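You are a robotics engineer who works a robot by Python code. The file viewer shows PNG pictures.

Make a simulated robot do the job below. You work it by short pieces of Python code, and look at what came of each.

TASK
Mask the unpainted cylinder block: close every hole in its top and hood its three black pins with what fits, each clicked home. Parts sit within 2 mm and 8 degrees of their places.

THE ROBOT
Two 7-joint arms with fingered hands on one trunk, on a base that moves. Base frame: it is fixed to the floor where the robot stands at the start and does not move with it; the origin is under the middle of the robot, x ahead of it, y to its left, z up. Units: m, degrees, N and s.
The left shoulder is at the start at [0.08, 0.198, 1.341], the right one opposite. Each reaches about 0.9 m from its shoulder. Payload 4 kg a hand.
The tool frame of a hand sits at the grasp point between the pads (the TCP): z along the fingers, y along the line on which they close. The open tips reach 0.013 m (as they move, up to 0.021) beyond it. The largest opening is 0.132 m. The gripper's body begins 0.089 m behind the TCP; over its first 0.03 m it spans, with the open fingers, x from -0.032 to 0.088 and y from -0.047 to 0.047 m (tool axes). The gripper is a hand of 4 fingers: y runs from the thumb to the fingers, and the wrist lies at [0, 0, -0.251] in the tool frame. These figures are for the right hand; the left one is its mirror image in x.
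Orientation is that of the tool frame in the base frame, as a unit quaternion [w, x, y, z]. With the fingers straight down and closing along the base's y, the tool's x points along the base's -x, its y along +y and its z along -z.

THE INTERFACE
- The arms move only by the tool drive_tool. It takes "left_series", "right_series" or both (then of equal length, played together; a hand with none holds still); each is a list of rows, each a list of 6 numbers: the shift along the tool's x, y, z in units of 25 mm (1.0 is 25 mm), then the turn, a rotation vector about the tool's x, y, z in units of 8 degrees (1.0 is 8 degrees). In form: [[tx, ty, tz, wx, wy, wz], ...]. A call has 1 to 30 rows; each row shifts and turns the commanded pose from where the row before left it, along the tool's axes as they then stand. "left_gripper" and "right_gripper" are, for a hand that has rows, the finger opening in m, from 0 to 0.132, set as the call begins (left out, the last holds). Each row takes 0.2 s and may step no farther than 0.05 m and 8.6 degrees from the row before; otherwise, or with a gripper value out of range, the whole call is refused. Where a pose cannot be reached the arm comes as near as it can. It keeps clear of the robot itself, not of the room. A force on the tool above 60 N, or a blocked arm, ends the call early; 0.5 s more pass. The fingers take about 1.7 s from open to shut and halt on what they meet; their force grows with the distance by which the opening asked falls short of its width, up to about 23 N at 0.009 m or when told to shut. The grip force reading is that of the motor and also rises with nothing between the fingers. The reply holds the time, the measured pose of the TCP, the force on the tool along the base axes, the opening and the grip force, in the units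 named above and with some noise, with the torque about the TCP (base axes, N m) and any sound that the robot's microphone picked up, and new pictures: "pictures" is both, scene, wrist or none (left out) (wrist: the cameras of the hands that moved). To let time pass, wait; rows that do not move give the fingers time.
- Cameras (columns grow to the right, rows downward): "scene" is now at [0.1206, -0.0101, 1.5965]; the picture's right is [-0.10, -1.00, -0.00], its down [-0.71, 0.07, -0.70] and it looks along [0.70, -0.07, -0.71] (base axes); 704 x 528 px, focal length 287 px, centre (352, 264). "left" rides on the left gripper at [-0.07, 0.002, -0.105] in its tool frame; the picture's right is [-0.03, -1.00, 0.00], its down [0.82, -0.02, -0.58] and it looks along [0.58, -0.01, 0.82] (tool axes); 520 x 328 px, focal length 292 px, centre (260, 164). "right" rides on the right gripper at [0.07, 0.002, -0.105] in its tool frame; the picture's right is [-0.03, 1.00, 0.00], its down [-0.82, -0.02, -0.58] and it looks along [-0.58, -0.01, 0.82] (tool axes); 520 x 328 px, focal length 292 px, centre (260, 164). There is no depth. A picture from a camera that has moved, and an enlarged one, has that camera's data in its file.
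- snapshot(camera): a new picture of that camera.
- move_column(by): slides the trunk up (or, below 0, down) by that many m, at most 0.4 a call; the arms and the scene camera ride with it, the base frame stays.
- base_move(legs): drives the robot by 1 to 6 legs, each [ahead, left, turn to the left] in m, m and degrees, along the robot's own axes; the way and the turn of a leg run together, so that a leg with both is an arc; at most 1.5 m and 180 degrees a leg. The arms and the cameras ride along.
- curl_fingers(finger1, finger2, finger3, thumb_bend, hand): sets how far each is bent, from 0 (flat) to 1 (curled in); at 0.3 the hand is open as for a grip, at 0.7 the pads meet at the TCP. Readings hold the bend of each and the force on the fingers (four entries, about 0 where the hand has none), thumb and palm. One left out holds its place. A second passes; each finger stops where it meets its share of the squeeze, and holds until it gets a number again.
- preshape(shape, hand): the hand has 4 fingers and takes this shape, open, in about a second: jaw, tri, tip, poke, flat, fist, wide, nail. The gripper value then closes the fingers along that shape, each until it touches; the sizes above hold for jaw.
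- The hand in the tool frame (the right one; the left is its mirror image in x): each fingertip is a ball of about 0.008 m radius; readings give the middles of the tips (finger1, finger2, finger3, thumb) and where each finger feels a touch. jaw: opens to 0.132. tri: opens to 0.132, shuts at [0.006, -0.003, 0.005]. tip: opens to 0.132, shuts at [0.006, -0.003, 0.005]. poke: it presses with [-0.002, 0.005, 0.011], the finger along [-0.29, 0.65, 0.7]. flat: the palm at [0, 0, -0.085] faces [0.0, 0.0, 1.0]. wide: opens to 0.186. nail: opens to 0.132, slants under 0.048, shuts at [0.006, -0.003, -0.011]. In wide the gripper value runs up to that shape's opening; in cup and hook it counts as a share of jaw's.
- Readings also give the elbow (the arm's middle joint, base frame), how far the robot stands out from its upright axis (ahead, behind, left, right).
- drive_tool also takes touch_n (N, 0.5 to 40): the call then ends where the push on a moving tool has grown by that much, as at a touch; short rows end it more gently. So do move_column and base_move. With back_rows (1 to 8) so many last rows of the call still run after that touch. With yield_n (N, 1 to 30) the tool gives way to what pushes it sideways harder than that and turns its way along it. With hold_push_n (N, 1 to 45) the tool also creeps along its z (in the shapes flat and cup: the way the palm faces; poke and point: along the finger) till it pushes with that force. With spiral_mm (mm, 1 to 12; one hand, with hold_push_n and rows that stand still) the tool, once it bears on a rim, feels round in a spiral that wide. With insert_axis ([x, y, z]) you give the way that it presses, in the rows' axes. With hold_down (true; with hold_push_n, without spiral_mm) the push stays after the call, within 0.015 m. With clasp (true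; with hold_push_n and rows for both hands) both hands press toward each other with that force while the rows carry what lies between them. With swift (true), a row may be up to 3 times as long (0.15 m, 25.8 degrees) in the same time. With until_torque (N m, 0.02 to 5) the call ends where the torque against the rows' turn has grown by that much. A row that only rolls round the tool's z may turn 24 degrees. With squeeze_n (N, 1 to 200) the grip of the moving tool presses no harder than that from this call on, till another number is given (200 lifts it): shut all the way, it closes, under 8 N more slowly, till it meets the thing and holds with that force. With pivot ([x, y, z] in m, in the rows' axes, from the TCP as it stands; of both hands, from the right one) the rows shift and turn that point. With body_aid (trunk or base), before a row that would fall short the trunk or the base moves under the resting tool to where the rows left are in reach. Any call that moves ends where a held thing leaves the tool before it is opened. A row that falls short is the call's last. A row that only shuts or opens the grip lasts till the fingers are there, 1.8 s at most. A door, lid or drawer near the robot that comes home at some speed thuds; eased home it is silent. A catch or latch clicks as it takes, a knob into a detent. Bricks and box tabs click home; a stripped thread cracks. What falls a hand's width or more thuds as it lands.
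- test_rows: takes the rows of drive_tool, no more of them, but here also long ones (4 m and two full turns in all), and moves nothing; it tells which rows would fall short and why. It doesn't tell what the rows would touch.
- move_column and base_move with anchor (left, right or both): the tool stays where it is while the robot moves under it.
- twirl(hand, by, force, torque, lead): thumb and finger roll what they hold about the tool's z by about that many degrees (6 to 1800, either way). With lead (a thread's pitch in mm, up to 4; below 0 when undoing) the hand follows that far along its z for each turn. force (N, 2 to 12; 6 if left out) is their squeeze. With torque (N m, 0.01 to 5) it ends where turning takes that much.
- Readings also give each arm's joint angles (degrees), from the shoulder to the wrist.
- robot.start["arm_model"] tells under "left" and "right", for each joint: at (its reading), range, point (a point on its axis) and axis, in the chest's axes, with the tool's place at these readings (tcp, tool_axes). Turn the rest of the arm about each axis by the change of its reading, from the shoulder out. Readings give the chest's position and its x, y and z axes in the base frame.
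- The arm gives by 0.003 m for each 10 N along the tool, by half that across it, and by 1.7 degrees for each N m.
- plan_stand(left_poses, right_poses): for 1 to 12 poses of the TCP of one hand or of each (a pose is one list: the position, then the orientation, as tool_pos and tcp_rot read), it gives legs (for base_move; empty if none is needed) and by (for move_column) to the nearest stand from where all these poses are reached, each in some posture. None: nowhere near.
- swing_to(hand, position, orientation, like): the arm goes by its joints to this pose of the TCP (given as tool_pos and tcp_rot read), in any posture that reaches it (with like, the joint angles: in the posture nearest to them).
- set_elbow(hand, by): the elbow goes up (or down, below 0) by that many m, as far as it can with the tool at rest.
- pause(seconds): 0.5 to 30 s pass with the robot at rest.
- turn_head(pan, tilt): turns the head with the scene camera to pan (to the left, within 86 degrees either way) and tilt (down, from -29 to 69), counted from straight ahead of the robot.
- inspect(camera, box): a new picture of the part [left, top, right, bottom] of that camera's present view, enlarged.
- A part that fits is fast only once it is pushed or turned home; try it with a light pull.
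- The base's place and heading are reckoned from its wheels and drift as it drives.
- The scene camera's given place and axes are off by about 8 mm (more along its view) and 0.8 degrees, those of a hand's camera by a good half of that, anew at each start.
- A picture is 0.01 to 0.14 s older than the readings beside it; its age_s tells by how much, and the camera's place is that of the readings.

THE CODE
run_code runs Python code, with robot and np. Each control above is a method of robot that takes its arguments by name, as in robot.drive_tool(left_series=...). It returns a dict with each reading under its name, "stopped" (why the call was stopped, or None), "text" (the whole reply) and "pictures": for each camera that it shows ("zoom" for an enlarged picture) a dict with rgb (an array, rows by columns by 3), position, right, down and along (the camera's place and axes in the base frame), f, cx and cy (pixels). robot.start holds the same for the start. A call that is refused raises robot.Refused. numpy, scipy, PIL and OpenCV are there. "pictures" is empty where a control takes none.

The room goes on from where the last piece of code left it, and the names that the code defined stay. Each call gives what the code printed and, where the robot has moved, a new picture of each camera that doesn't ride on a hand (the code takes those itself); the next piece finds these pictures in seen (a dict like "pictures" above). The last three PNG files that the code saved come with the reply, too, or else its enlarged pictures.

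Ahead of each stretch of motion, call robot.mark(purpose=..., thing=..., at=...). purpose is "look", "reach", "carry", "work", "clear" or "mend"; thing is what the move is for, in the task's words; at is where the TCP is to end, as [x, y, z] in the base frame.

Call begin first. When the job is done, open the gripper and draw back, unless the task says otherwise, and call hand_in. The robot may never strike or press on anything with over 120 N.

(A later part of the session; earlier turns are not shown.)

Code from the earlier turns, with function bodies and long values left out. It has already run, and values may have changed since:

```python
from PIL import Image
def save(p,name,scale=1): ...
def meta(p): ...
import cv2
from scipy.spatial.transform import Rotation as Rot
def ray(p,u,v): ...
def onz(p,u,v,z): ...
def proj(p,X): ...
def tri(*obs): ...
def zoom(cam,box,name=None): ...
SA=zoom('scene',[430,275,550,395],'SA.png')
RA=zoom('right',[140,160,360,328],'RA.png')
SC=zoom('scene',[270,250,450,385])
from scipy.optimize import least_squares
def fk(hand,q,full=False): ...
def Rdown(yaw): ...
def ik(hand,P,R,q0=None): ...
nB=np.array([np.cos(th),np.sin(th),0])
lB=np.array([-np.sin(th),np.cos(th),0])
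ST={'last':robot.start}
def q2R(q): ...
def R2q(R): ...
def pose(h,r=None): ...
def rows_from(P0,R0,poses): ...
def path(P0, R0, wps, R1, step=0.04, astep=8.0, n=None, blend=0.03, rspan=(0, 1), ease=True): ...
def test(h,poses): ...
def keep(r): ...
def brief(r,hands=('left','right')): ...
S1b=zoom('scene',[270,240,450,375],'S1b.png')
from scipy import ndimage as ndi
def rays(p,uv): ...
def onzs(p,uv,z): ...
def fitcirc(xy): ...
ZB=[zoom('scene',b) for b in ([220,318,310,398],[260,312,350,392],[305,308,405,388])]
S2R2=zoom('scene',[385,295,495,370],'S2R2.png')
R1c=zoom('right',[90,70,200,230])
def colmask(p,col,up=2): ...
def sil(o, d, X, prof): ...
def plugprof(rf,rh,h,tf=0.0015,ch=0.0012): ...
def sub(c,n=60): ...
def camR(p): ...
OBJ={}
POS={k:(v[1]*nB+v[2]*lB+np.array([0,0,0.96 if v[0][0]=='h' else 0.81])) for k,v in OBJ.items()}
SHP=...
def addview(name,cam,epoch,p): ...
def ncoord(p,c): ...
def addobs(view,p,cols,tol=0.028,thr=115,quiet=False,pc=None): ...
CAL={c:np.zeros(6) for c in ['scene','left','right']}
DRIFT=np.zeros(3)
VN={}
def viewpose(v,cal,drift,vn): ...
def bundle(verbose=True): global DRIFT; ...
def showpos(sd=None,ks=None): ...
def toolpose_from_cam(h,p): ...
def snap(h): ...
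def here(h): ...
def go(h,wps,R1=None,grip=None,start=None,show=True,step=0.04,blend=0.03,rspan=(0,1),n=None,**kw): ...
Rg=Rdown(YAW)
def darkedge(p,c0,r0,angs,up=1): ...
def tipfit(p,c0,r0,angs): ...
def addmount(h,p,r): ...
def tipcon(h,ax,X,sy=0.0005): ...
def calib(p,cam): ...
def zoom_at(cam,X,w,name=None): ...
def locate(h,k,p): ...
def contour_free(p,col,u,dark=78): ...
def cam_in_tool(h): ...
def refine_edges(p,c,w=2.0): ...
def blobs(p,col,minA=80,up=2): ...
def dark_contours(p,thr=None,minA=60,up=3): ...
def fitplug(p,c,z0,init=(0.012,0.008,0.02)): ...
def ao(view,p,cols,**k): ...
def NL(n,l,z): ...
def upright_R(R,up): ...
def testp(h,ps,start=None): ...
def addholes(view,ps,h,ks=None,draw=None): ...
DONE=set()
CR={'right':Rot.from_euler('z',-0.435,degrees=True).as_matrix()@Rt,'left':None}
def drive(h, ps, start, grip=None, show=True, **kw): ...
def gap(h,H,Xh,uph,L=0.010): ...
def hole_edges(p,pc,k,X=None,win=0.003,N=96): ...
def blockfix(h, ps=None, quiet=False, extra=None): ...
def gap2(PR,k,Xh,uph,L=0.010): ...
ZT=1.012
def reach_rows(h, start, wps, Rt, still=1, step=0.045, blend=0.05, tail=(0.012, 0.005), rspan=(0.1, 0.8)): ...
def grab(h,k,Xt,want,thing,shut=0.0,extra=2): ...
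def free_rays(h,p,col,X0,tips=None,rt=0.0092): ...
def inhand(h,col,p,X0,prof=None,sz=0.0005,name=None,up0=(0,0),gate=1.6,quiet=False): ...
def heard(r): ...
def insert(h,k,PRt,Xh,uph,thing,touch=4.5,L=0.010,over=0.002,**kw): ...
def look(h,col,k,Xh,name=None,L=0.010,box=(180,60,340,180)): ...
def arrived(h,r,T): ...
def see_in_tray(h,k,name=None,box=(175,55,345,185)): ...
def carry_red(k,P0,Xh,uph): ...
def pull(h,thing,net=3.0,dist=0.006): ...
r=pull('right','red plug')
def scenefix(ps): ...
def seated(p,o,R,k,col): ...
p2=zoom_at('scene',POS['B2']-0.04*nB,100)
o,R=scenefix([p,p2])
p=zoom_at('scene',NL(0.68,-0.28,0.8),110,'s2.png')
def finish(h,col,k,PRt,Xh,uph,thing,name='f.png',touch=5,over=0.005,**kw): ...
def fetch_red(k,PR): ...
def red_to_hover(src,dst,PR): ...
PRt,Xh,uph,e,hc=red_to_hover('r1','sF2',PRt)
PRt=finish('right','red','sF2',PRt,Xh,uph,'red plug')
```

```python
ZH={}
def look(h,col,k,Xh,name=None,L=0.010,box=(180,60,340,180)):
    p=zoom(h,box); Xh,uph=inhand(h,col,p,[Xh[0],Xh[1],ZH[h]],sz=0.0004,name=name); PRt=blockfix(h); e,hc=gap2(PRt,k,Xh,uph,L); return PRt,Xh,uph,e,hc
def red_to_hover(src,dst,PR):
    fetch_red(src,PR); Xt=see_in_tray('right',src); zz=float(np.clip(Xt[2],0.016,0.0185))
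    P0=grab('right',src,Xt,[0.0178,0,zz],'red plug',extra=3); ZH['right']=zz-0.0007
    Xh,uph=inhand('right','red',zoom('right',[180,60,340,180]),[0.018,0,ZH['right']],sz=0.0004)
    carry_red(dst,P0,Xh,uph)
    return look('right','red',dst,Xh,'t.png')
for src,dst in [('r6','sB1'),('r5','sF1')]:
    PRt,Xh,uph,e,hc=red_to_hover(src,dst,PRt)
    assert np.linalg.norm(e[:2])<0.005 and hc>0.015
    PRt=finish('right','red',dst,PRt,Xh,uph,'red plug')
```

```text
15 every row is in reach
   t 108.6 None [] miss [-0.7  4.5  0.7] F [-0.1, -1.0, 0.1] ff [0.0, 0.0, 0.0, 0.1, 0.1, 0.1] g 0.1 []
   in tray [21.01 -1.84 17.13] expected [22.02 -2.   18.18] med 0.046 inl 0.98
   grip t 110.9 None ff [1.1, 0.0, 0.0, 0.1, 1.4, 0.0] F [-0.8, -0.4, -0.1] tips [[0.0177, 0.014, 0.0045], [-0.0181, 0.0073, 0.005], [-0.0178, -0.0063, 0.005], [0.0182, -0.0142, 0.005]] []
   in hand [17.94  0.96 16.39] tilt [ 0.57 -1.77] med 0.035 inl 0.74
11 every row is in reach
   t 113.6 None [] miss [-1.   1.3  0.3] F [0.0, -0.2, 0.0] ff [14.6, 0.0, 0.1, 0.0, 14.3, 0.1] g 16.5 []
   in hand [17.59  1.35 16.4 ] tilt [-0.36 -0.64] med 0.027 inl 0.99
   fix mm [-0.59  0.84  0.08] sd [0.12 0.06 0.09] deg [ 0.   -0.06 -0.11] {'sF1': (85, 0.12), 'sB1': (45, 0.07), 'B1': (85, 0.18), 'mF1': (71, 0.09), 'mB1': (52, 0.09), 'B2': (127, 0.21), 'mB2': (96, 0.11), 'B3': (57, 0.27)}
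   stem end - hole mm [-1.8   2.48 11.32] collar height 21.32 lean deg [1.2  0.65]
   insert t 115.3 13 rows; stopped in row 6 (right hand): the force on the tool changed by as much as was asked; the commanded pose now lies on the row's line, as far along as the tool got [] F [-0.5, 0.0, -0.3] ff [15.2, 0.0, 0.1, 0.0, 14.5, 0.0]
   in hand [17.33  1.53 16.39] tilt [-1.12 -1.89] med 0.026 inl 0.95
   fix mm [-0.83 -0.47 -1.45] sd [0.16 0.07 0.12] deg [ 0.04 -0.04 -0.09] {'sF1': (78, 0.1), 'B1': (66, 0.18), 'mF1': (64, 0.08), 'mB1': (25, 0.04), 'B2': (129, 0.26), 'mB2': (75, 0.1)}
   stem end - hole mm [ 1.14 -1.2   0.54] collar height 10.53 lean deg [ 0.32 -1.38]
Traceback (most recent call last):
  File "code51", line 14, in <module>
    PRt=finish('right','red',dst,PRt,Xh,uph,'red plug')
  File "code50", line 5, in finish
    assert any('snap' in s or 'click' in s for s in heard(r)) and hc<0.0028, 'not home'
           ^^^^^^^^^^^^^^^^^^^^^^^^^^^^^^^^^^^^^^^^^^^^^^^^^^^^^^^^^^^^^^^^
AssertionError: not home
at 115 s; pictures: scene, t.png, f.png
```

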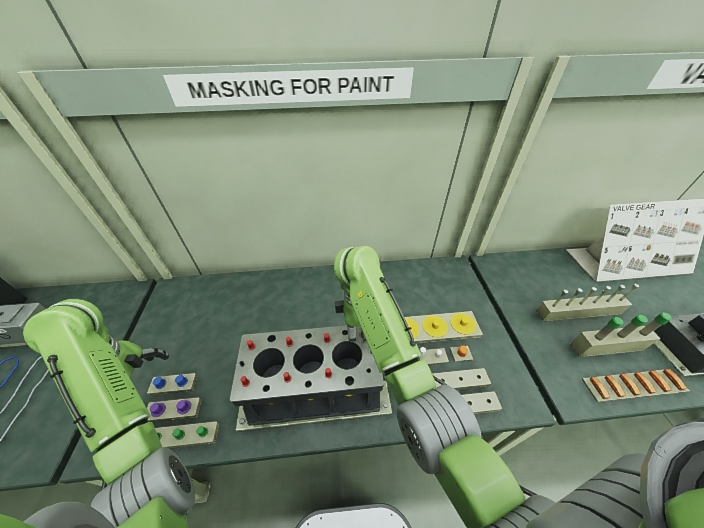

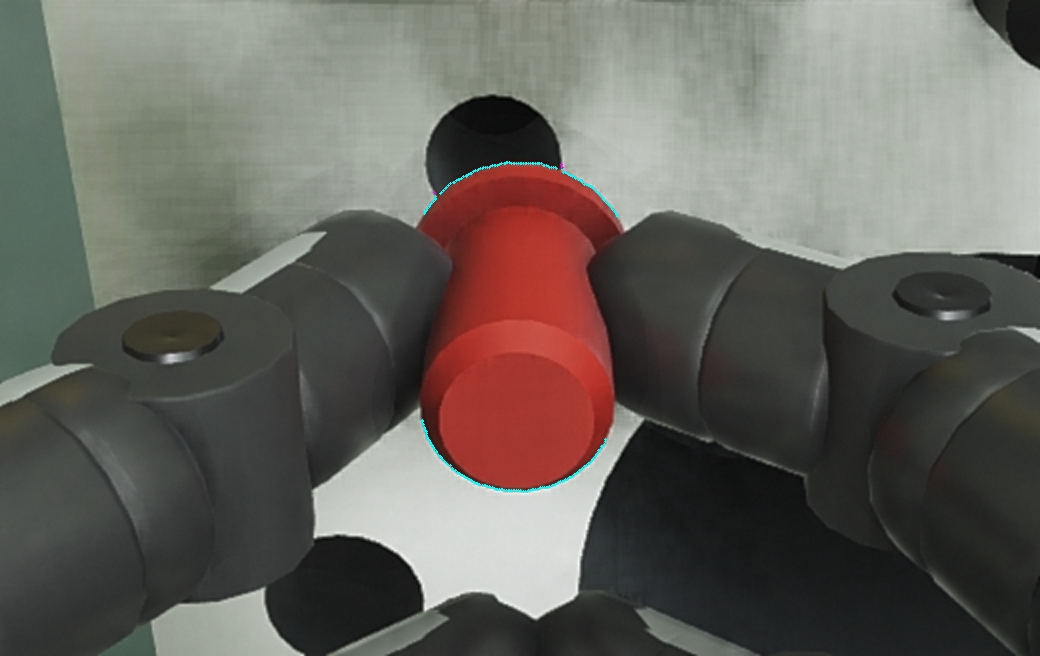

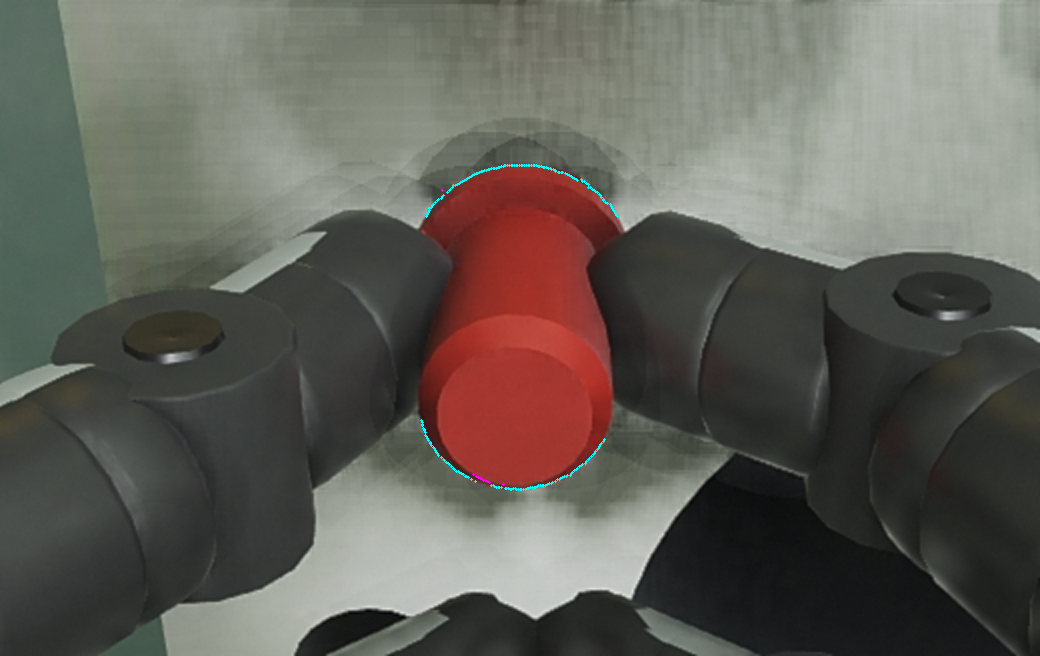

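```python
def insert(h,k,PRt,Xh,uph,thing,touch=4.5,L=0.011,over=0.002,purpose='carry',**kw):
    P,R=PRt; Rc=CR[h]; Rn=upright_R(R,uph); dR=Rn@R.T
    if np.degrees(np.linalg.norm(Rot.from_matrix(dR).as_rotvec()))<1.5: Rn=R; dR=np.eye(3)
    hc=(P+R@Xh-POS[k])[2]; end=Xh-uph*L
    def at(z): return POS[k]+[0,0,z-L]-Rn@end
    z1=max(hc-0.002,L+0.002) if hc>L+0.002 else hc+0.001
    zs=[z1]+list(np.linspace(z1-0.0015,0.0045,max(2,int(np.ceil((z1-0.006)/0.0036))+1)))+list(np.arange(0.0025,-over-1e-4,-0.0015))+[-over]
    ps=[(at(z),dR@Rc) for z in zs]
    robot.mark(purpose=purpose,thing=thing,at=at(0).tolist())
    r=drive(h,ps,(P,Rc),touch_n=touch,show=False,**kw)
    print('   insert t',r['time_s'],len(ps),'rows;',(r['stopped'] or 'None')[:18],heard(r),'F',r[h+'_ft_force'],'ff',r[h+'_finger forces'])
    return r
def lineup(h,k,PRt,Xh,uph,thing,z=0.0155,L=0.011):
    P,R=PRt; Rc=CR[h]; Rn=upright_R(R,uph); dR=Rn@R.T
    if np.degrees(np.linalg.norm(Rot.from_matrix(dR).as_rotvec()))<1.0: Rn=R; dR=np.eye(3)
    T=POS[k]+[0,0,z-L]-Rn@(Xh-uph*L)
    robot.mark(purpose='carry',thing=thing,at=T.tolist())
    return drive(h,[(P+(T-P)*[0.8,0.8,0.6],dR@Rc),(T,dR@Rc)],(P,Rc),show=False)
def snapped(r): return any('snap' in s or 'click' in s for s in heard(r))
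def finish(h,col,k,PRt,Xh,uph,thing,name='f.png',touch=5,over=0.005,L=0.011,lk=None,purpose='carry',**kw):
    lk=lk or look
    e,hc=gap2(PRt,k,Xh,uph,L)
    if np.linalg.norm(e[:2])>0.002 and hc>L+0.005:
        lineup(h,k,PRt,Xh,uph,thing,z=L+0.005,L=L); PRt,Xh,uph,e,hc=lk(h,col,k,Xh,name,L=L)
    for i in range(3):
        r=insert(h,k,PRt,Xh,uph,thing,touch=touch,over=over,L=L,purpose=purpose if i==0 else 'mend',**kw)
        PRt,Xh,uph,e,hc=lk(h,col,k,Xh,name,L=L); ST['st']=(PRt,Xh,uph,e,hc)
        if snapped(r) or not (r['stopped'] and hc>0.005 and 0.0007<np.linalg.norm(e[:2])<0.004): break
    assert snapped(r) and hc<0.0028, 'not home'
    r=pull(h,thing); PRt,Xh,uph,e,hc2=lk(h,col,k,Xh,name,L=L); ST['st']=(PRt,Xh,uph,e,hc2)
    assert r['stopped'] and not heard(r) and hc2<0.0028 and hc2-hc<0.0012, 'pull failed'
    DONE.add(k); return PRt
PRt,Xh,uph,e,hc=look('right','red','sB1',Xh)
PRt=finish('right','red','sB1',PRt,Xh,uph,'red plug',purpose='mend')
PRt,Xh,uph,e,hc=red_to_hover('r5','sF1',PRt)
assert np.linalg.norm(e[:2])<0.006 and hc>0.015
PRt=finish('right','red','sF1',PRt,Xh,uph,'red plug')
```

```text
in hand [17.33  1.53 16.39] tilt [-1.14 -1.9 ] med 0.026 inl 0.93
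   fix mm [-0.84 -0.48 -1.46] sd [0.16 0.07 0.12] deg [ 0.05 -0.04 -0.09] {'sF1': (79, 0.1), 'B1': (66, 0.18), 'mF1': (64, 0.08), 'mB1': (26, 0.04), 'B2': (129, 0.26), 'mB2': (74, 0.1)}
   stem end - hole mm [ 1.13 -1.19  0.53] collar height 10.53 lean deg [ 0.33 -1.4 ]
   stem end - hole mm [ 1.13 -1.17 -0.47] collar height 10.53 lean deg [ 0.33 -1.4 ]
   insert t 117.8 11 rows; stopped in row 10  ['heard: snap'] F [2.3, 2.5, -0.3] ff [13.4, 0.0, 0.0, 0.0, 15.1, 0.0]
   in hand [17.12  1.14 16.38] tilt [-0.55 -0.65] med 0.024 inl 0.97
   fix mm [-1.03 -1.27  0.07] sd [0.2  0.11 0.18] deg [ 0.1  -0.15 -0.13] {'sF1': (82, 0.11), 'B1': (71, 0.18), 'mF1': (87, 0.11), 'B2': (124, 0.17), 'mB2': (96, 0.11)}
   stem end - hole mm [-4.000e-02 -1.000e-02 -1.095e+01] collar height 0.05 lean deg [0.01 0.  ]
   pull t 119.1 f0 0 stopped in row 4 (right hand): the force on the tool changed by as much as was asked; the commanded pose now lies on the row's line, as far along as the tool got [] F [2.0, 1.1, -0.7] []
   in hand [17.08  1.15 16.39] tilt [-0.5  -0.74] med 0.027 inl 0.96
   fix mm [-1.14 -1.34  0.06] sd [0.21 0.1  0.17] deg [ 0.13 -0.17 -0.13] {'sF1': (96, 0.11), 'B1': (68, 0.19), 'mF1': (87, 0.11), 'B2': (128, 0.17), 'mB2': (96, 0.12)}
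   stem end - hole mm [ -0.05  -0.02 -10.87] collar height 0.13 lean deg [-0.1  -0.16]
13 every row is in reach
   t 123.2 None [] miss [-1.9  0.3  4. ] F [0.0, -0.4, -0.2] ff [0.1, 0.1, 0.1, 0.0, 0.0, 0.0] g 0.0 []
   in tray [17.37 -2.71 20.42] expected [17.64 -2.05 21.57] med 0.054 inl 0.92
   grip t 125.7 None ff [6.4, 0.0, 0.0, 0.0, 6.5, 0.0] F [-0.7, -0.1, -0.2] tips [[0.017, 0.0127, 0.0038], [-0.0179, 0.0067, 0.005], [-0.0174, -0.0037, 0.0045], [0.0178, -0.0111, 0.0055]] []
   in hand [16.15  1.39 17.76] tilt [1.72 1.84] med 0.034 inl 0.88
11 every row is in reach
   t 128.7 None [] miss [-0.1 -1.7 -0.3] F [0.1, 0.5, 0.8] ff [14.1, 0.0, 0.1, 0.1, 14.1, 0.1] g 16.3 []
   in hand [15.71  1.82 17.73] tilt [2.32 2.27] med 0.028 inl 0.98
   fix mm [-0.76 -0.26 -0.33] sd [0.11 0.05 0.1 ] deg [ 0.13 -0.08 -0.02] {'sF1': (43, 0.04), 'B1': (96, 0.19), 'mF1': (56, 0.06), 'mB1': (59, 0.09), 'B2': (127, 0.23), 'mF2': (96, 0.11), 'B3': (73, 0.27), 'mF3': (86, 0.1)}
   stem end - hole mm [-0.82 -1.34 10.58] collar height 20.58 lean deg [-0.58  0.5 ]
   stem end - hole mm [-0.81 -1.34  9.58] collar height 20.58 lean deg [-0.58  0.5 ]
   insert t 131.7 13 rows; stopped in row 12  ['heard: snap'] F [0.5, -1.1, 0.8] ff [15.3, 0.0, 0.1, 0.1, 14.6, 0.1]
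   in hand [15.79  2.1  17.71] tilt [1.33 2.71] med 0.046 inl 0.96
   fix mm [ 0.48 -0.84 -0.14] sd [0.28 0.14 0.19] deg [0.06 0.04 0.  ] {'B1': (69, 0.15), 'mB1': (74, 0.1), 'B2': (135, 0.26), 'mF2': (96, 0.12)}
   stem end - hole mm [  0.08   0.32 -12.11] collar height -1.11 lean deg [0.63 0.72]
   pull t 132.9 f0 0.8 stopped in row 3 (right hand): the force on the tool changed by as much as was asked; the commanded pose now lies on the row's line, as far along as the tool got [] F [-0.5, 0.3, -3.0] []
   in hand [15.77  2.06 17.75] tilt [1.37 2.42] med 0.037 inl 0.96
   fix mm [-0.31 -1.54 -0.64] sd [0.27 0.14 0.18] deg [0.09 0.   0.01] {'B1': (72, 0.18), 'mB1': (67, 0.09), 'B2': (141, 0.24), 'mF2': (96, 0.11)}
   stem end - hole mm [  0.15   0.26 -11.72] collar height -0.72 lean deg [0.51 0.34]
at 133 s; pictures: scene, t.png, f.png
```

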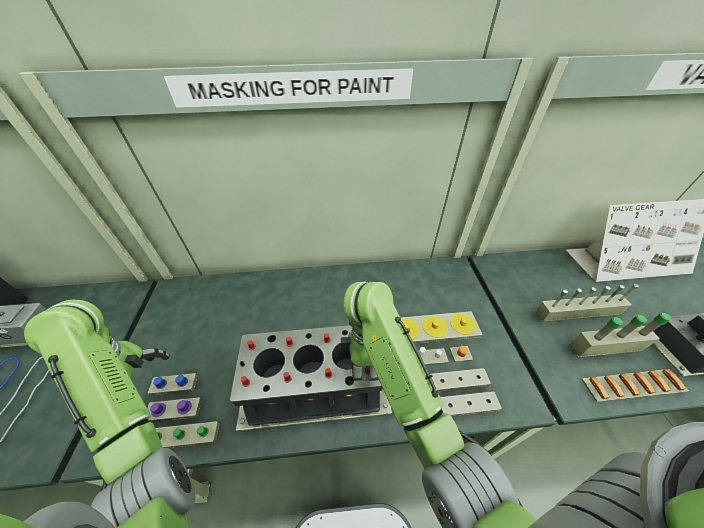

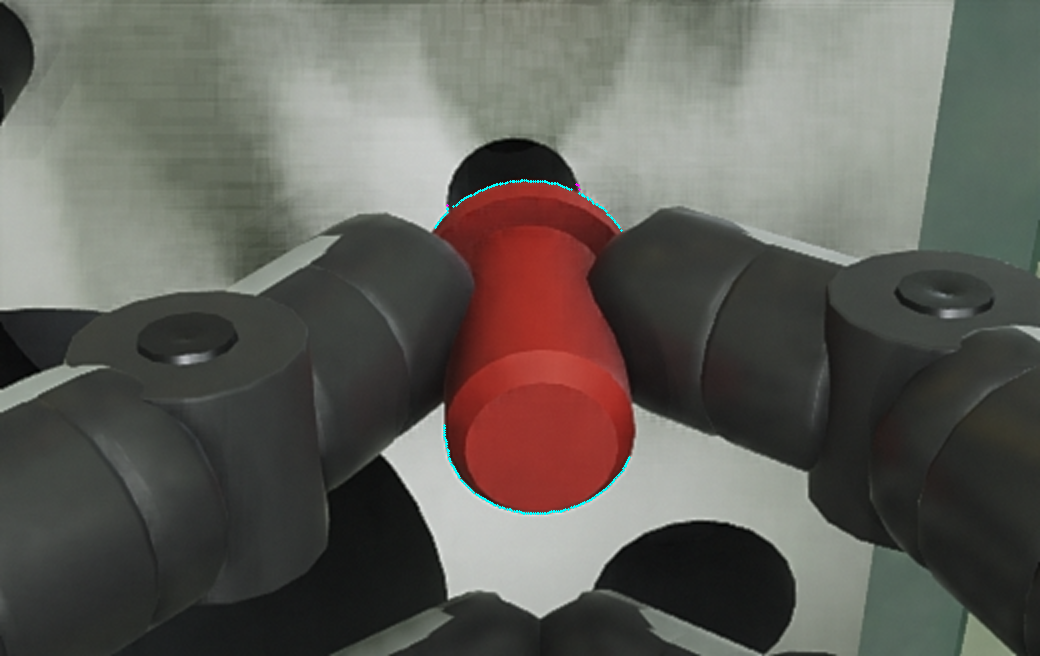

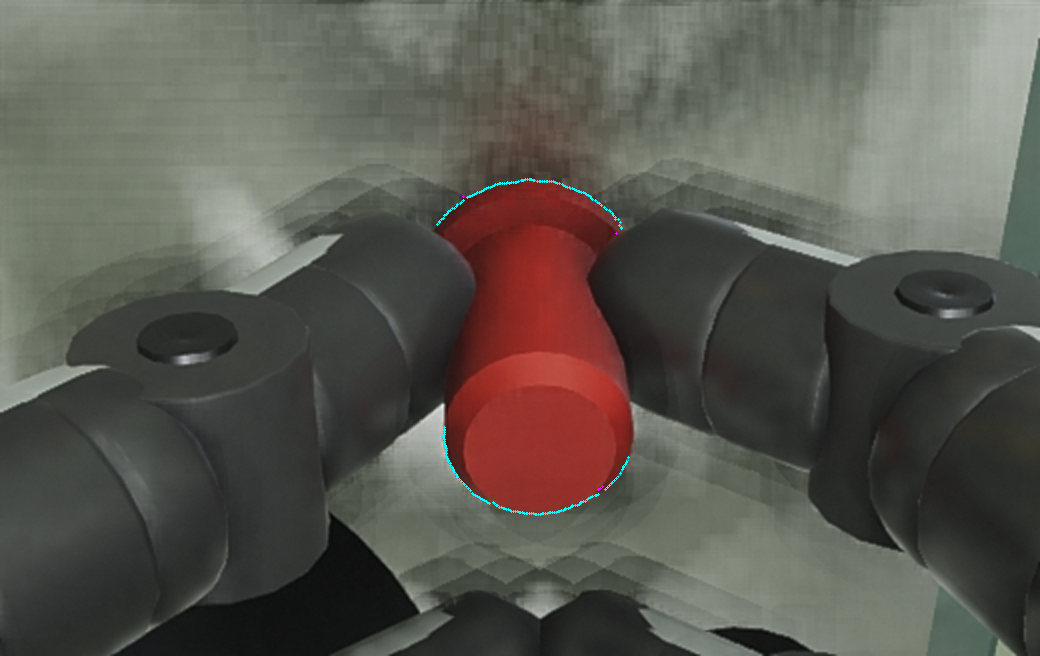

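```python
_colmask=colmask
def colmask(p,col,up=2):
    if col not in ('white','pin'): return _colmask(p,col,up)
    im=cv2.GaussianBlur(cv2.resize(np.asarray(p['rgb']).astype(np.uint8),None,fx=up,fy=up,interpolation=cv2.INTER_CUBIC),(0,0),1.2).astype(float)
    R_,G_,B_=im[...,0],im[...,1],im[...,2]; s=R_+G_+B_+12
    m=((G_-B_)/s<WT)&(s>3*95)&((G_-R_)/s<0.025) if col=='white' else (s<3*62)
    m=ndi.binary_opening(m,iterations=2); m=ndi.binary_fill_holes(ndi.binary_closing(m,iterations=2))
    return m.astype(np.uint8)
WT=0.022
Sw=zoom_at('scene',NL(0.69,-0.30,0.8),90,'s.png')
for nm,p in [('S2R2',S2R2),('R1c',R1c),('Sw',Sw)]:
    im=np.asarray(p['rgb']).astype(np.uint8).copy()
    for col in ['white','orange']:
        for c in blobs(p,col,200):
            for q in c[::3]: cv2.circle(im,(int(q[0]),int(q[1])),0,(255,0,255),-1)
    Image.fromarray(im).save(nm+'_m.png')
```

```text
at 133 s; pictures: S2R2_m.png, R1c_m.png, Sw_m.png
```

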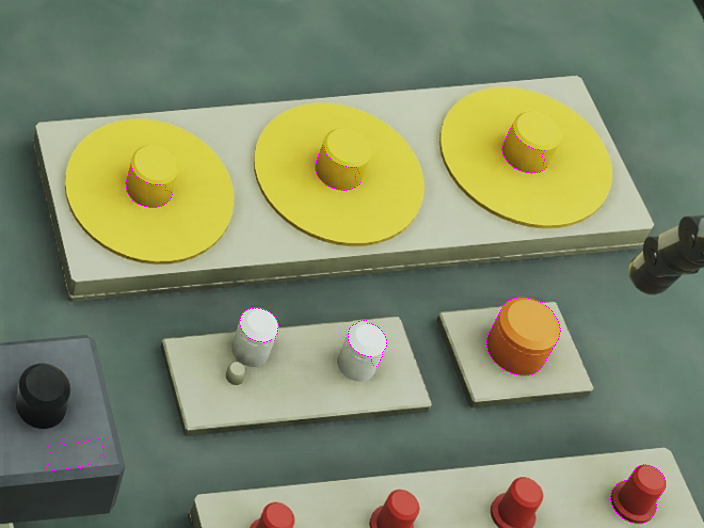

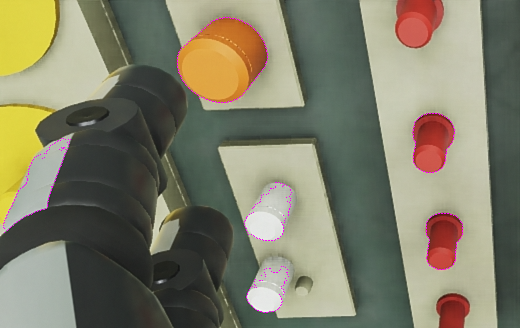

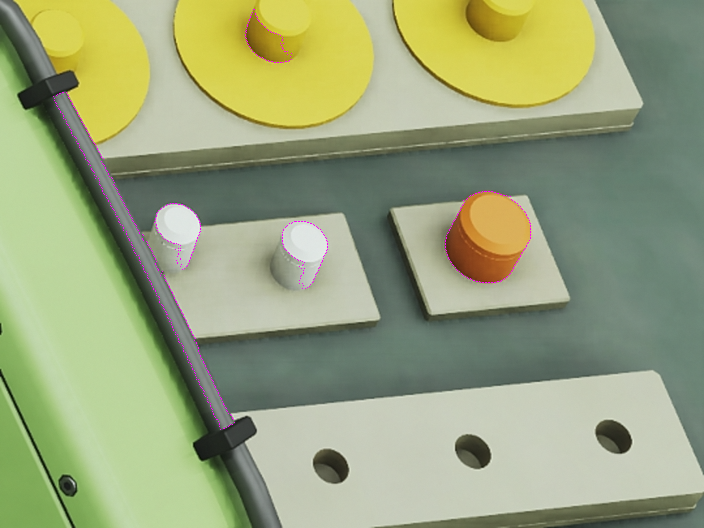

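```python
def cylprof(r,h,ch): return np.array([[z,r] for z in np.linspace(0,h-ch,30)]+[[h,r-ch]])
def vcal(view,p):
    o,R=viewpose(view,CAL,DRIFT,VN[view]); q=dict(p); q['position']=o; q['right'],q['down'],q['along']=R[:,0],R[:,1],R[:,2]; return q
def hull_pts(pc,X,prof,Rp=np.eye(3),n=120):
    a=np.linspace(0,2*np.pi,180,endpoint=False); ring=[prof[0],prof[-2],prof[-1]]
    Q=np.concatenate([np.c_[r*np.cos(a),r*np.sin(a),np.full(len(a),z)] for z,r in ring])@Rp.T+X
    hp=cv2.convexHull(proj(pc,Q).astype(np.float32))[:,0,:].astype(float); hp=np.r_[hp,hp[:1]]
    S=np.r_[0,np.cumsum(np.linalg.norm(np.diff(hp,axis=0),axis=1))]; t=np.linspace(0,S[-1],n,endpoint=False)
    c=np.c_[np.interp(t,S,hp[:,0]),np.interp(t,S,hp[:,1])]
    tt=np.roll(c,-1,0)-np.roll(c,1,0); nn=np.c_[-tt[:,1],tt[:,0]]; nn/=np.linalg.norm(nn,axis=1)[:,None]
    if ((c-c.mean(0))*nn).sum()<0: nn=-nn
    return c,nn
def edge_search(p,c,nn,w,ming=2.0):
    im=np.asarray(p['rgb']).astype(float); H,W=im.shape[:2]
    im=np.concatenate([im*0.6,(im[...,1:2]-im[...,2:3])*2.5],-1); im=cv2.GaussianBlur(im,(0,0),0.8)
    ss=np.arange(-w-2,w+2.01,0.25); pts=c[:,None,:]+ss[None,:,None]*nn[:,None,:]
    prof=np.stack([ndi.map_coordinates(im[...,k],[pts[...,1]-0.5,pts[...,0]-0.5],order=1,mode='nearest') for k in range(4)],-1)
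    gr=np.linalg.norm(np.gradient(ndi.gaussian_filter1d(prof,2,axis=1),axis=1),axis=2)*4
    gw=gr*np.exp(-0.5*(ss/(w*1.2))**2)[None]; i=np.argmax(gw[:,8:-8],1)+8
    q=c+nn*ss[i][:,None]; ok=(gr[np.arange(len(c)),i]>ming)&(i>8)&(i<len(ss)-9)&(q.min(1)>2)&(q[:,0]<W-2)&(q[:,1]<H-2)
    return q,ok
def fit_multi(items,v0,unpack,prior=None,wins=(2.5,1.5,0.8,0.5),draw=None):
    # items: (pc,key); unpack(v,key)->X,prof
    v=np.array(v0,float)
    for wmm in wins:
        E=[]
        for pc,key in items:
            X,prof=unpack(v,key); c,nn=hull_pts(pc,X,prof); ppm=pc['f']/((X-pc['position'])@pc['along'])/1000
            q,ok=edge_search(pc,c,nn,max(1.5,wmm*ppm)); E.append((pc,key,q[ok],rays(pc,q[ok])))
        def f(v): return np.concatenate([sil(pc['position'],d,*unpack(v,key))*1000 for pc,key,q,d in E]+([prior(v)] if prior else []))
        s=least_squares(f,v,x_scale=0.001,loss='cauchy',f_scale=max(0.15,wmm/4)); v=s.x
    ims={}
    for pc,key,q,d in E:
        e=sil(pc['position'],d,*unpack(v,key))*1000; print('    ',key,len(q),'med',np.median(np.abs(e)).round(2),end=';')
        if draw:
            im=ims.setdefault(id(pc),np.asarray(pc['rgb']).astype(np.uint8).copy())
            for a in hull_pts(pc,*unpack(v,key))[0]: cv2.circle(im,(int(a[0]),int(a[1])),0,(255,0,255),-1)
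    print()
    if draw:
        L_=[cv2.resize(i,(704,int(i.shape[0]*704/i.shape[1]))) for i in ims.values()]; Hh=max(i.shape[0] for i in L_)
        Image.fromarray(np.concatenate([np.pad(i,((0,Hh-i.shape[0]),(0,0),(0,0))) for i in L_[:3]],1)).save(draw)
    return v
cS2=vcal('S2',S2R2); cR1=vcal('R1',R1c); cR0=vcal('R0',RA); cS0=vcal('S0',SA)
tops={'w1':tri((cS2,258,324),(cR1,265,299),(cR0,316,252)),'w2':tri((cS2,367,336),(cR1,268,226),(cR0,265,235)),'or':tri((cS2,530,320),(cR1,210,74),(cR0,170,221)),'peg':tri((cS2,236,369),(cR1,302,289))}
for k,(X,e) in tops.items(): print(k,X.round(4),'n %.4f l %.4f'%(X@nB,X@lB),np.round(e,4))
v0=[*tops['w1'][0][:2],*tops['w2'][0][:2],tops['w1'][0][2]-0.026,0.0075,0.026]
un=lambda v,k:(np.array([*(v[0:2] if k=='w1' else v[2:4]),v[4]]),cylprof(v[5],v[6],0.0015))
vw=fit_multi([(c,k) for c in [cS2,cR1,cR0,cS0] for k in ['w1','w2']],v0,un,draw='w.png'); print(vw.round(4))
un2=lambda v,k:(np.array(v[:3]),cylprof(v[3],v[4],v[5]))
vo=fit_multi([(c,'or') for c in [cS2,cR1,cR0,cS0]],[*tops['or'][0][:2],vw[4],0.014,tops['or'][0][2]-vw[4],0.002],un2,draw='o.png'); print(vo.round(4))
```

```text
w1 [ 0.6144 -0.4202  0.8107] n 0.7076 l -0.2309 [0.0004 0.0006 0.0005]
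w2 [ 0.5882 -0.4637  0.8115] n 0.6947 l -0.2800 [0.0015 0.0016 0.0001]
or [ 0.5679 -0.5408  0.8121] n 0.6969 l -0.3597 [0.0004 0.0003 0.0005]
peg [ 0.6054 -0.4061  0.7918] n 0.6950 l -0.2198 [0.0004 0.0004]
     w1 120 med 0.01;     w2 115 med 0.01;     w1 120 med 0.12;     w2 120 med 0.12;     w1 119 med 0.04;     w2 120 med 0.21;     w1 120 med 0.17;     w2 119 med 0.0;
[ 0.614  -0.4202  0.5885 -0.4638  0.7863  0.009   0.0263]
     or 120 med 0.01;     or 120 med 0.01;     or 120 med 0.01;     or 120 med 0.01;
[ 0.5669 -0.5408  0.7864  0.0138  0.0267  0.002 ]
at 133 s; pictures: none, as the robot has not moved
```

View /workdir/runs/start0/w.png

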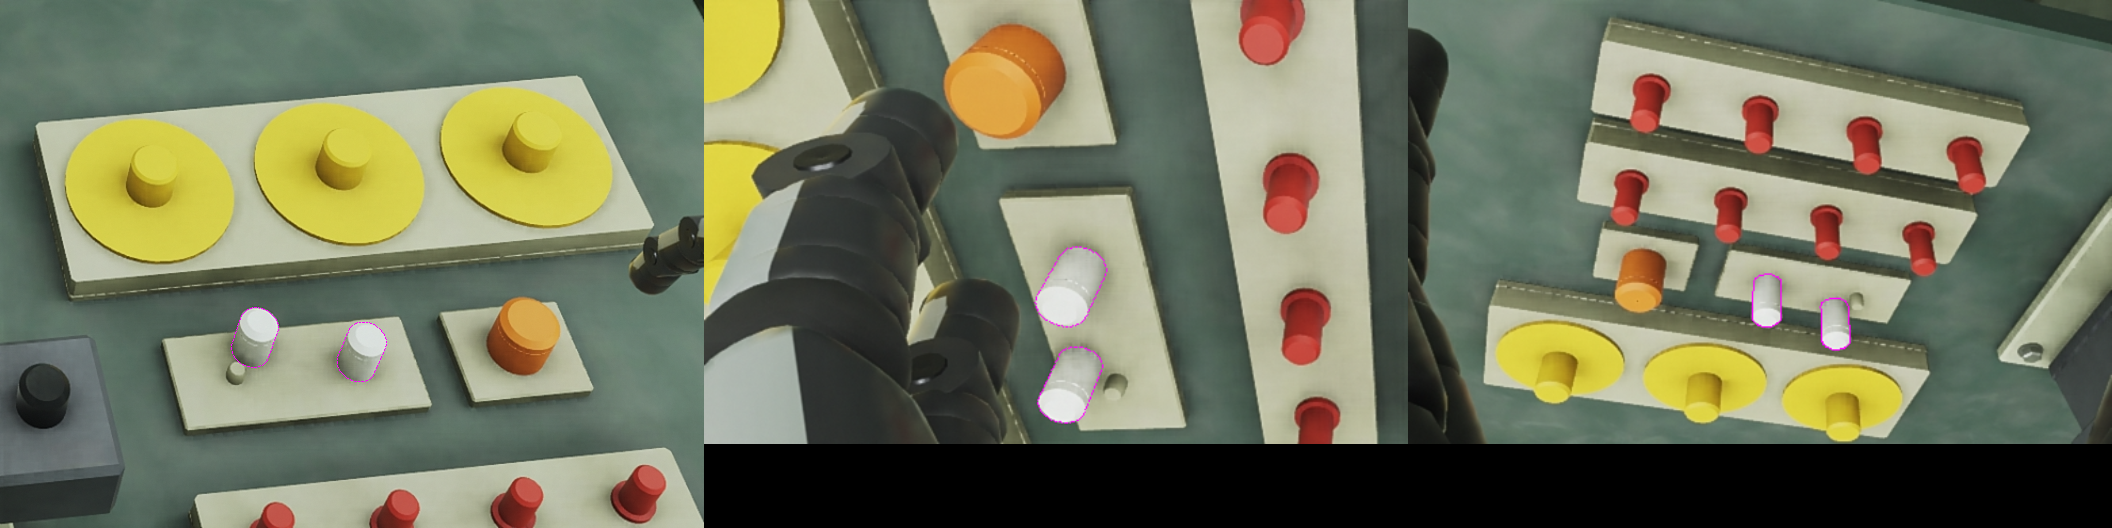

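```python
cB=[vcal('S2',p) for p in ZB]; cS1=vcal('S1',S1b); cSC=vcal('S0',SC)
zt=POS['B1'][2]
pL=onz(cB[0],164,249,zt); pR=onz(cB[2],469,231,zt); print(pL,pR)
un3=lambda v,k:(np.array([*(v[0:2] if k=='pL' else v[2:4]),zt]),cylprof(v[4],v[5],0.0012))
vp=fit_multi([(cB[0],'pL'),(cS1,'pL'),(cB[2],'pR'),(cS1,'pR'),(cSC,'pR')],[*pL[:2],*pR[:2],0.0045,0.015],un3,draw='p.png'); print(vp.round(4))
Xb,e=tri((cB[2],597,283),(cS1,635,277),(cS0,99,155)); print(Xb,e)
vb=fit_multi([(cB[2],'pB'),(cS1,'pB'),(cS0,'pB'),(cS2,'pB')],[Xb[0],Xb[1],Xb[2]-0.016,0.009,0.016,0.002],un2,draw='pb.png'); print(vb.round(4))
for X in [vp[:2],vp[2:4],vb[:2]]: print('n %.4f l %.4f'%(X@nB[:2],X@lB[:2]))
showpos(None,['B1','B2','B3'])
Image.open('p.png').resize((1400,350)).save('p2.png'); Image.open('pb.png').resize((1400,350)).save('pb2.png')
```

```text
[0.68806856 0.09156974 0.9582512 ] [ 0.59782645 -0.22872599  0.9582512 ]
     pL 120 med 0.07;     pL 120 med 0.01;     pR 120 med 0.05;     pR 120 med 0.01;     pR 120 med 0.01;
[ 0.6872  0.0911  0.5974 -0.2286  0.0048  0.0133]
[ 0.56904931 -0.26931949  0.94006488] [0.0005631837546835887, 0.0006087984012964141, 7.405496006338805e-05]
     pB 44 med 0.19;     pB 36 med 0.19;     pB 30 med 0.18;     pB 45 med 0.2;
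[ 0.5657 -0.2675  0.9285  0.01    0.1771 -0.0048]
n 0.6340 l 0.2803
n 0.6375 l -0.0518
n 0.6180 l -0.0980
B1 [ 0.6152 -0.1651  0.9583] n 0.6368 l 0.0142 
B2 [ 0.6423 -0.0688  0.9583] n 0.6358 l 0.1143 
B3 [0.6694 0.0276 0.9583] n 0.6347 l 0.2144
at 133 s; pictures: p2.png, pb2.png
```

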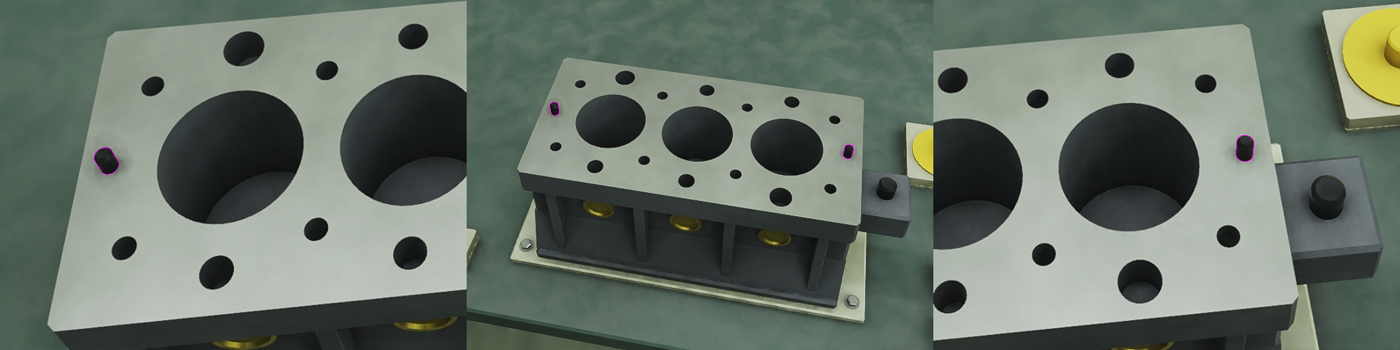

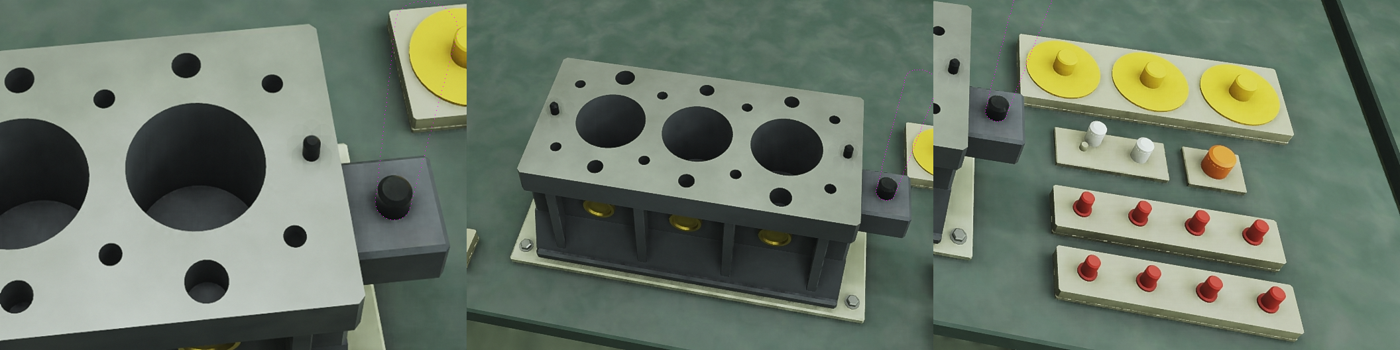

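```python
OBJ['w1']=['white'];OBJ['w2']=['white'];OBJ['or']=['orange'];OBJ['pL']=['pin'];OBJ['pR']=['pin'];OBJ['pB']=['bigpin']
POS['w1']=np.r_[vw[0:2],vw[4]];POS['w2']=np.r_[vw[2:4],vw[4]];POS['or']=vo[:3].copy()
POS['pL']=np.r_[vp[0:2],zt];POS['pR']=np.r_[vp[2:4],zt]
PROF={'white':cylprof(vw[5],vw[6],0.0015),'orange':cylprof(*vo[3:6]),'pin':cylprof(vp[4],vp[5],0.0012)}
def toolcam(h,p):
    o,Rc=cam_in_tool(h); q=dict(p); q['position']=o; q['right'],q['down'],q['along']=Rc[:,0],Rc[:,1],Rc[:,2]; return q
FL=np.diag([1.,-1,-1])
def cyl_inhand(h,col,p,X0,tilt0=None,sz=None,name=None,wins=(2.5,1.5,0.8,0.5),fixR=None,rt=0.0092):
    prof=PROF[col]; pc=toolcam(h,p); o=pc['position']; v=np.array([*X0,*(tilt0 if tilt0 is not None else (0,0))],float)
    RP=lambda v:(fixR if fixR is not None else Rot.from_rotvec([v[3],v[4],0]).as_matrix()@FL)
    res=lambda v,d:sil(RP(v).T@(o-v[:3]),d@RP(v),np.zeros(3),prof)*1000
    ppm=pc['f']/0.125/1000
    for w in wins:
        c,nn=hull_pts(pc,v[:3],prof,RP(v),n=200); q,ok=edge_search(p,c,nn,max(1.5,w*ppm),ming=1.5)
        d=rays(pc,c); dn=d/np.linalg.norm(d,axis=1)[:,None]
        for t in ST['last'][h+'_fingertips']:
            t=np.array(t); s=np.sign(t[1])
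            for k in [0,0.004]: ok&=np.linalg.norm(np.cross(t+[0,s*k*0.4,-k*0.9]-o,dn),axis=1)>rt
        q=q[ok]; d=rays(pc,q)
        f=lambda v:np.r_[res(v,d),[(v[2]-X0[2])/sz*0.08 if sz else 0]*25,v[3:]*(10 if fixR is not None else 0.5)]
        v=least_squares(f,v,x_scale=[0.001]*3+[0.03]*2,loss='cauchy',f_scale=max(0.12,w/4)).x
    e=res(v,d); up=RP(v)[:,2]
    if name:
        im=cv2.resize(np.asarray(p['rgb']).astype(np.uint8),None,fx=2,fy=2,interpolation=cv2.INTER_CUBIC)
        for a,b in zip(q,e): cv2.circle(im,(int(a[0]*2),int(a[1]*2)),1,(0,160,255) if abs(b)<0.2 else (255,0,255),-1)
        Image.fromarray(im).save(name)
    print('   hood in hand',(v[:3]*1000).round(2),'tilt',np.degrees(v[3:]).round(2),'n',len(e),'med',np.median(np.abs(e)).round(3),'inl',(np.abs(e)<0.2).mean().round(2))
    return v[:3],up
def fetch(h,k,PR,want,grip,thing,Rt,via,zt_=1.018,rspan=(0.1,0.8)):
    P0=PR[0]; CR[h]=PR[1]; T=POS[k]-Rt@np.array(want)
    wps=[np.r_[P0[:2],zt_+0.004]]+via+[T+[0,0,0.075],T]
    ps=reach_rows(h,(P0,CR[h]),wps,Rt,blend=0.05,step=0.047,rspan=rspan)
    t=testp(h,ps[1:]); print(len(ps),t); assert 'every row' in t
    robot.mark(purpose='reach',thing=thing,at=T.tolist())
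    r=drive(h,ps,(P0,CR[h]),grip=grip,show=False); arrived(h,r,T); return r
def hood_in_tray(h,k,name='t.png',box=(165,45,355,200)):
    P,R=here(h); X0=R.T@(POS[k]-P); p=zoom(h,box); print('   expected',(X0*1000).round(2))
    return cyl_inhand(h,OBJ[k][0],p,X0,fixR=R.T,name=name)[0]
fetch('right','w1',PRt,[0.018,0,0.020],0.036,'white hood',Rg,[NL(0.64,-0.175,1.015)])
Xt=hood_in_tray('right','w1')
```

```text
13 every row is in reach
   t 137.5 None [] miss [ 0.5 -0.1 -1.4] F [-0.4, -0.2, 0.0] ff [0.0, 0.0, 0.0, 0.0, 0.0, 0.1] g 0.2 []
   expected [18.03  0.5  18.59]
   hood in hand [17.95  0.12 18.9 ] tilt [0. 0.] n 199 med 0.041 inl 0.94
at 137 s; pictures: scene, t.png
```

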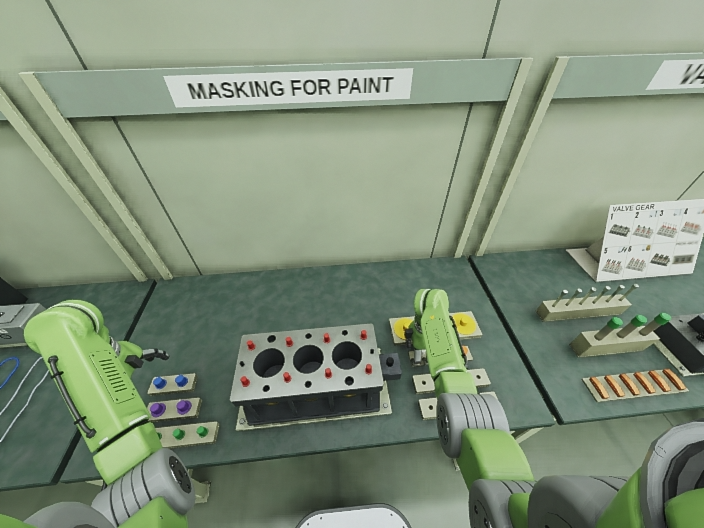

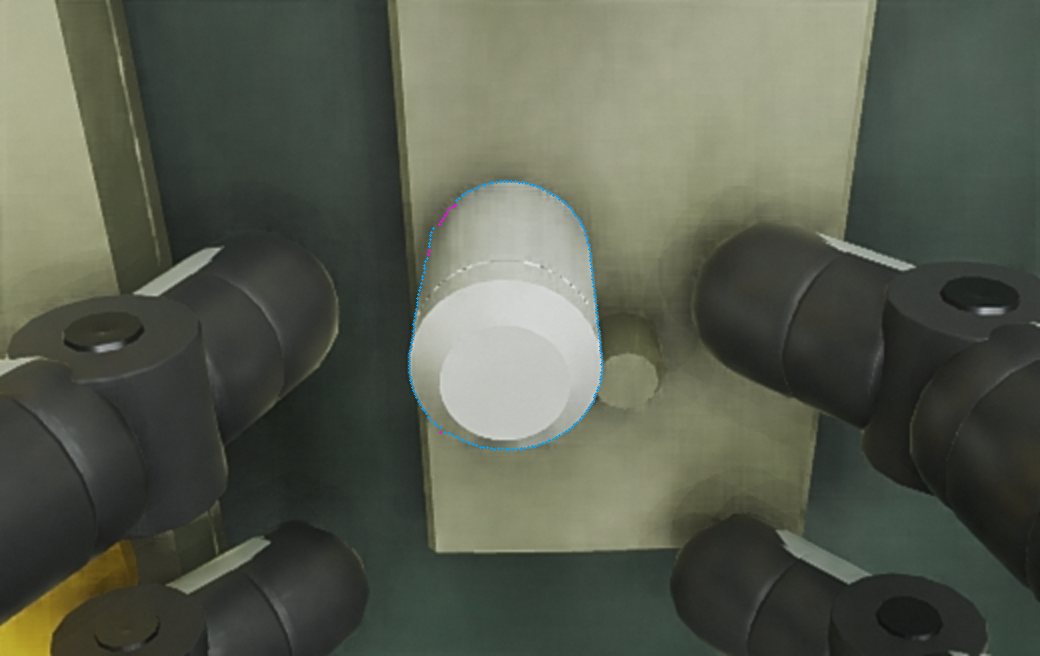

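```python
def carry(h,k,P0,Xh,uph,Rt,via,thing,hover,zt_,rspan=(0.1,0.8),side=None):
    Rt=upright_R(Rt,uph); T=POS[k]+[0,0,hover]-Rt@Xh; CR[h]=here(h)[1]
    wps=[P0+[0,0,0.07]]+via+[np.r_[T[:2],zt_],T]
    ps=[(P0+[0,0,0.005],CR[h]),(P0+[0,0,0.016],CR[h])]
    ps+=path(*ps[-1],wps,Rt,blend=0.05,step=0.047,rspan=rspan)
    t=testp(h,ps); print(len(ps),t); assert 'every row' in t
    robot.mark(purpose='carry',thing=thing,at=T.tolist())
    r=drive(h,ps,(P0,CR[h]),show=False); arrived(h,r,T); return r
HB=(170,50,350,190); TILT={}
def look_hood(h,col,k,Xh,name=None,L=0.0):
    p=zoom(h,HB); Xh,uph=cyl_inhand(h,col,p,[Xh[0],Xh[1],ZH[h]],tilt0=TILT.get(h),sz=0.0004,name=name)
    TILT[h]=(np.arcsin(uph[1]),-np.arcsin(uph[0]))
    PRt=blockfix(h); e,hc=gap2(PRt,k,Xh,uph,0.0); return PRt,Xh,uph,e,hc
P0=grab('right','w1',Xt,[0.0179,0,Xt[2]],'white hood',extra=3); ZH['right']=Xt[2]-0.0005
Xh,uph=cyl_inhand('right','white',zoom('right',HB),[0.018,0.001,ZH['right']],sz=0.0004,name='f.png')
assert abs(Xh[0]-0.018)<0.003 and uph[2]<-0.99
carry('right','pL',P0,Xh,uph,Rg,[NL(0.65,-0.17,1.022)],'white hood',0.023,1.018)
PRt,Xh,uph,e,hc=look_hood('right','white','pL',Xh,'t.png')
```

```text
grip t 139.4 None ff [3.0, 0.0, 0.0, 0.0, 3.0, 0.0] F [-0.1, -0.9, -0.1] tips [[0.0184, 0.0131, 0.005], [-0.018, 0.0048, 0.0048], [-0.0185, -0.0068, 0.0051], [0.0193, -0.016, 0.0052]] []
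   hood in hand [17.94 -0.27 18.37] tilt [ 0.27 -3.62] n 114 med 0.048 inl 0.8
18 every row is in reach
   t 143.9 None [] miss [-2.5  1.7 -0.3] F [-0.3, 0.4, -0.4] ff [13.6, 0.0, 0.1, 0.1, 13.7, 0.0] g 16.5 []
   hood in hand [17.93 -0.68 18.4 ] tilt [ 1.27 -2.71] n 105 med 0.05 inl 0.82
   fix mm [ 0.84 -0.64  0.8 ] sd [0.38 0.4  1.43] deg [-0.01 -0.01  0.  ] {'B3': (66, 0.09)}
   stem end - hole mm [-1.41  1.02 23.46] collar height 23.46 lean deg [-0.54  1.11]
at 144 s; pictures: scene, f.png, t.png
```

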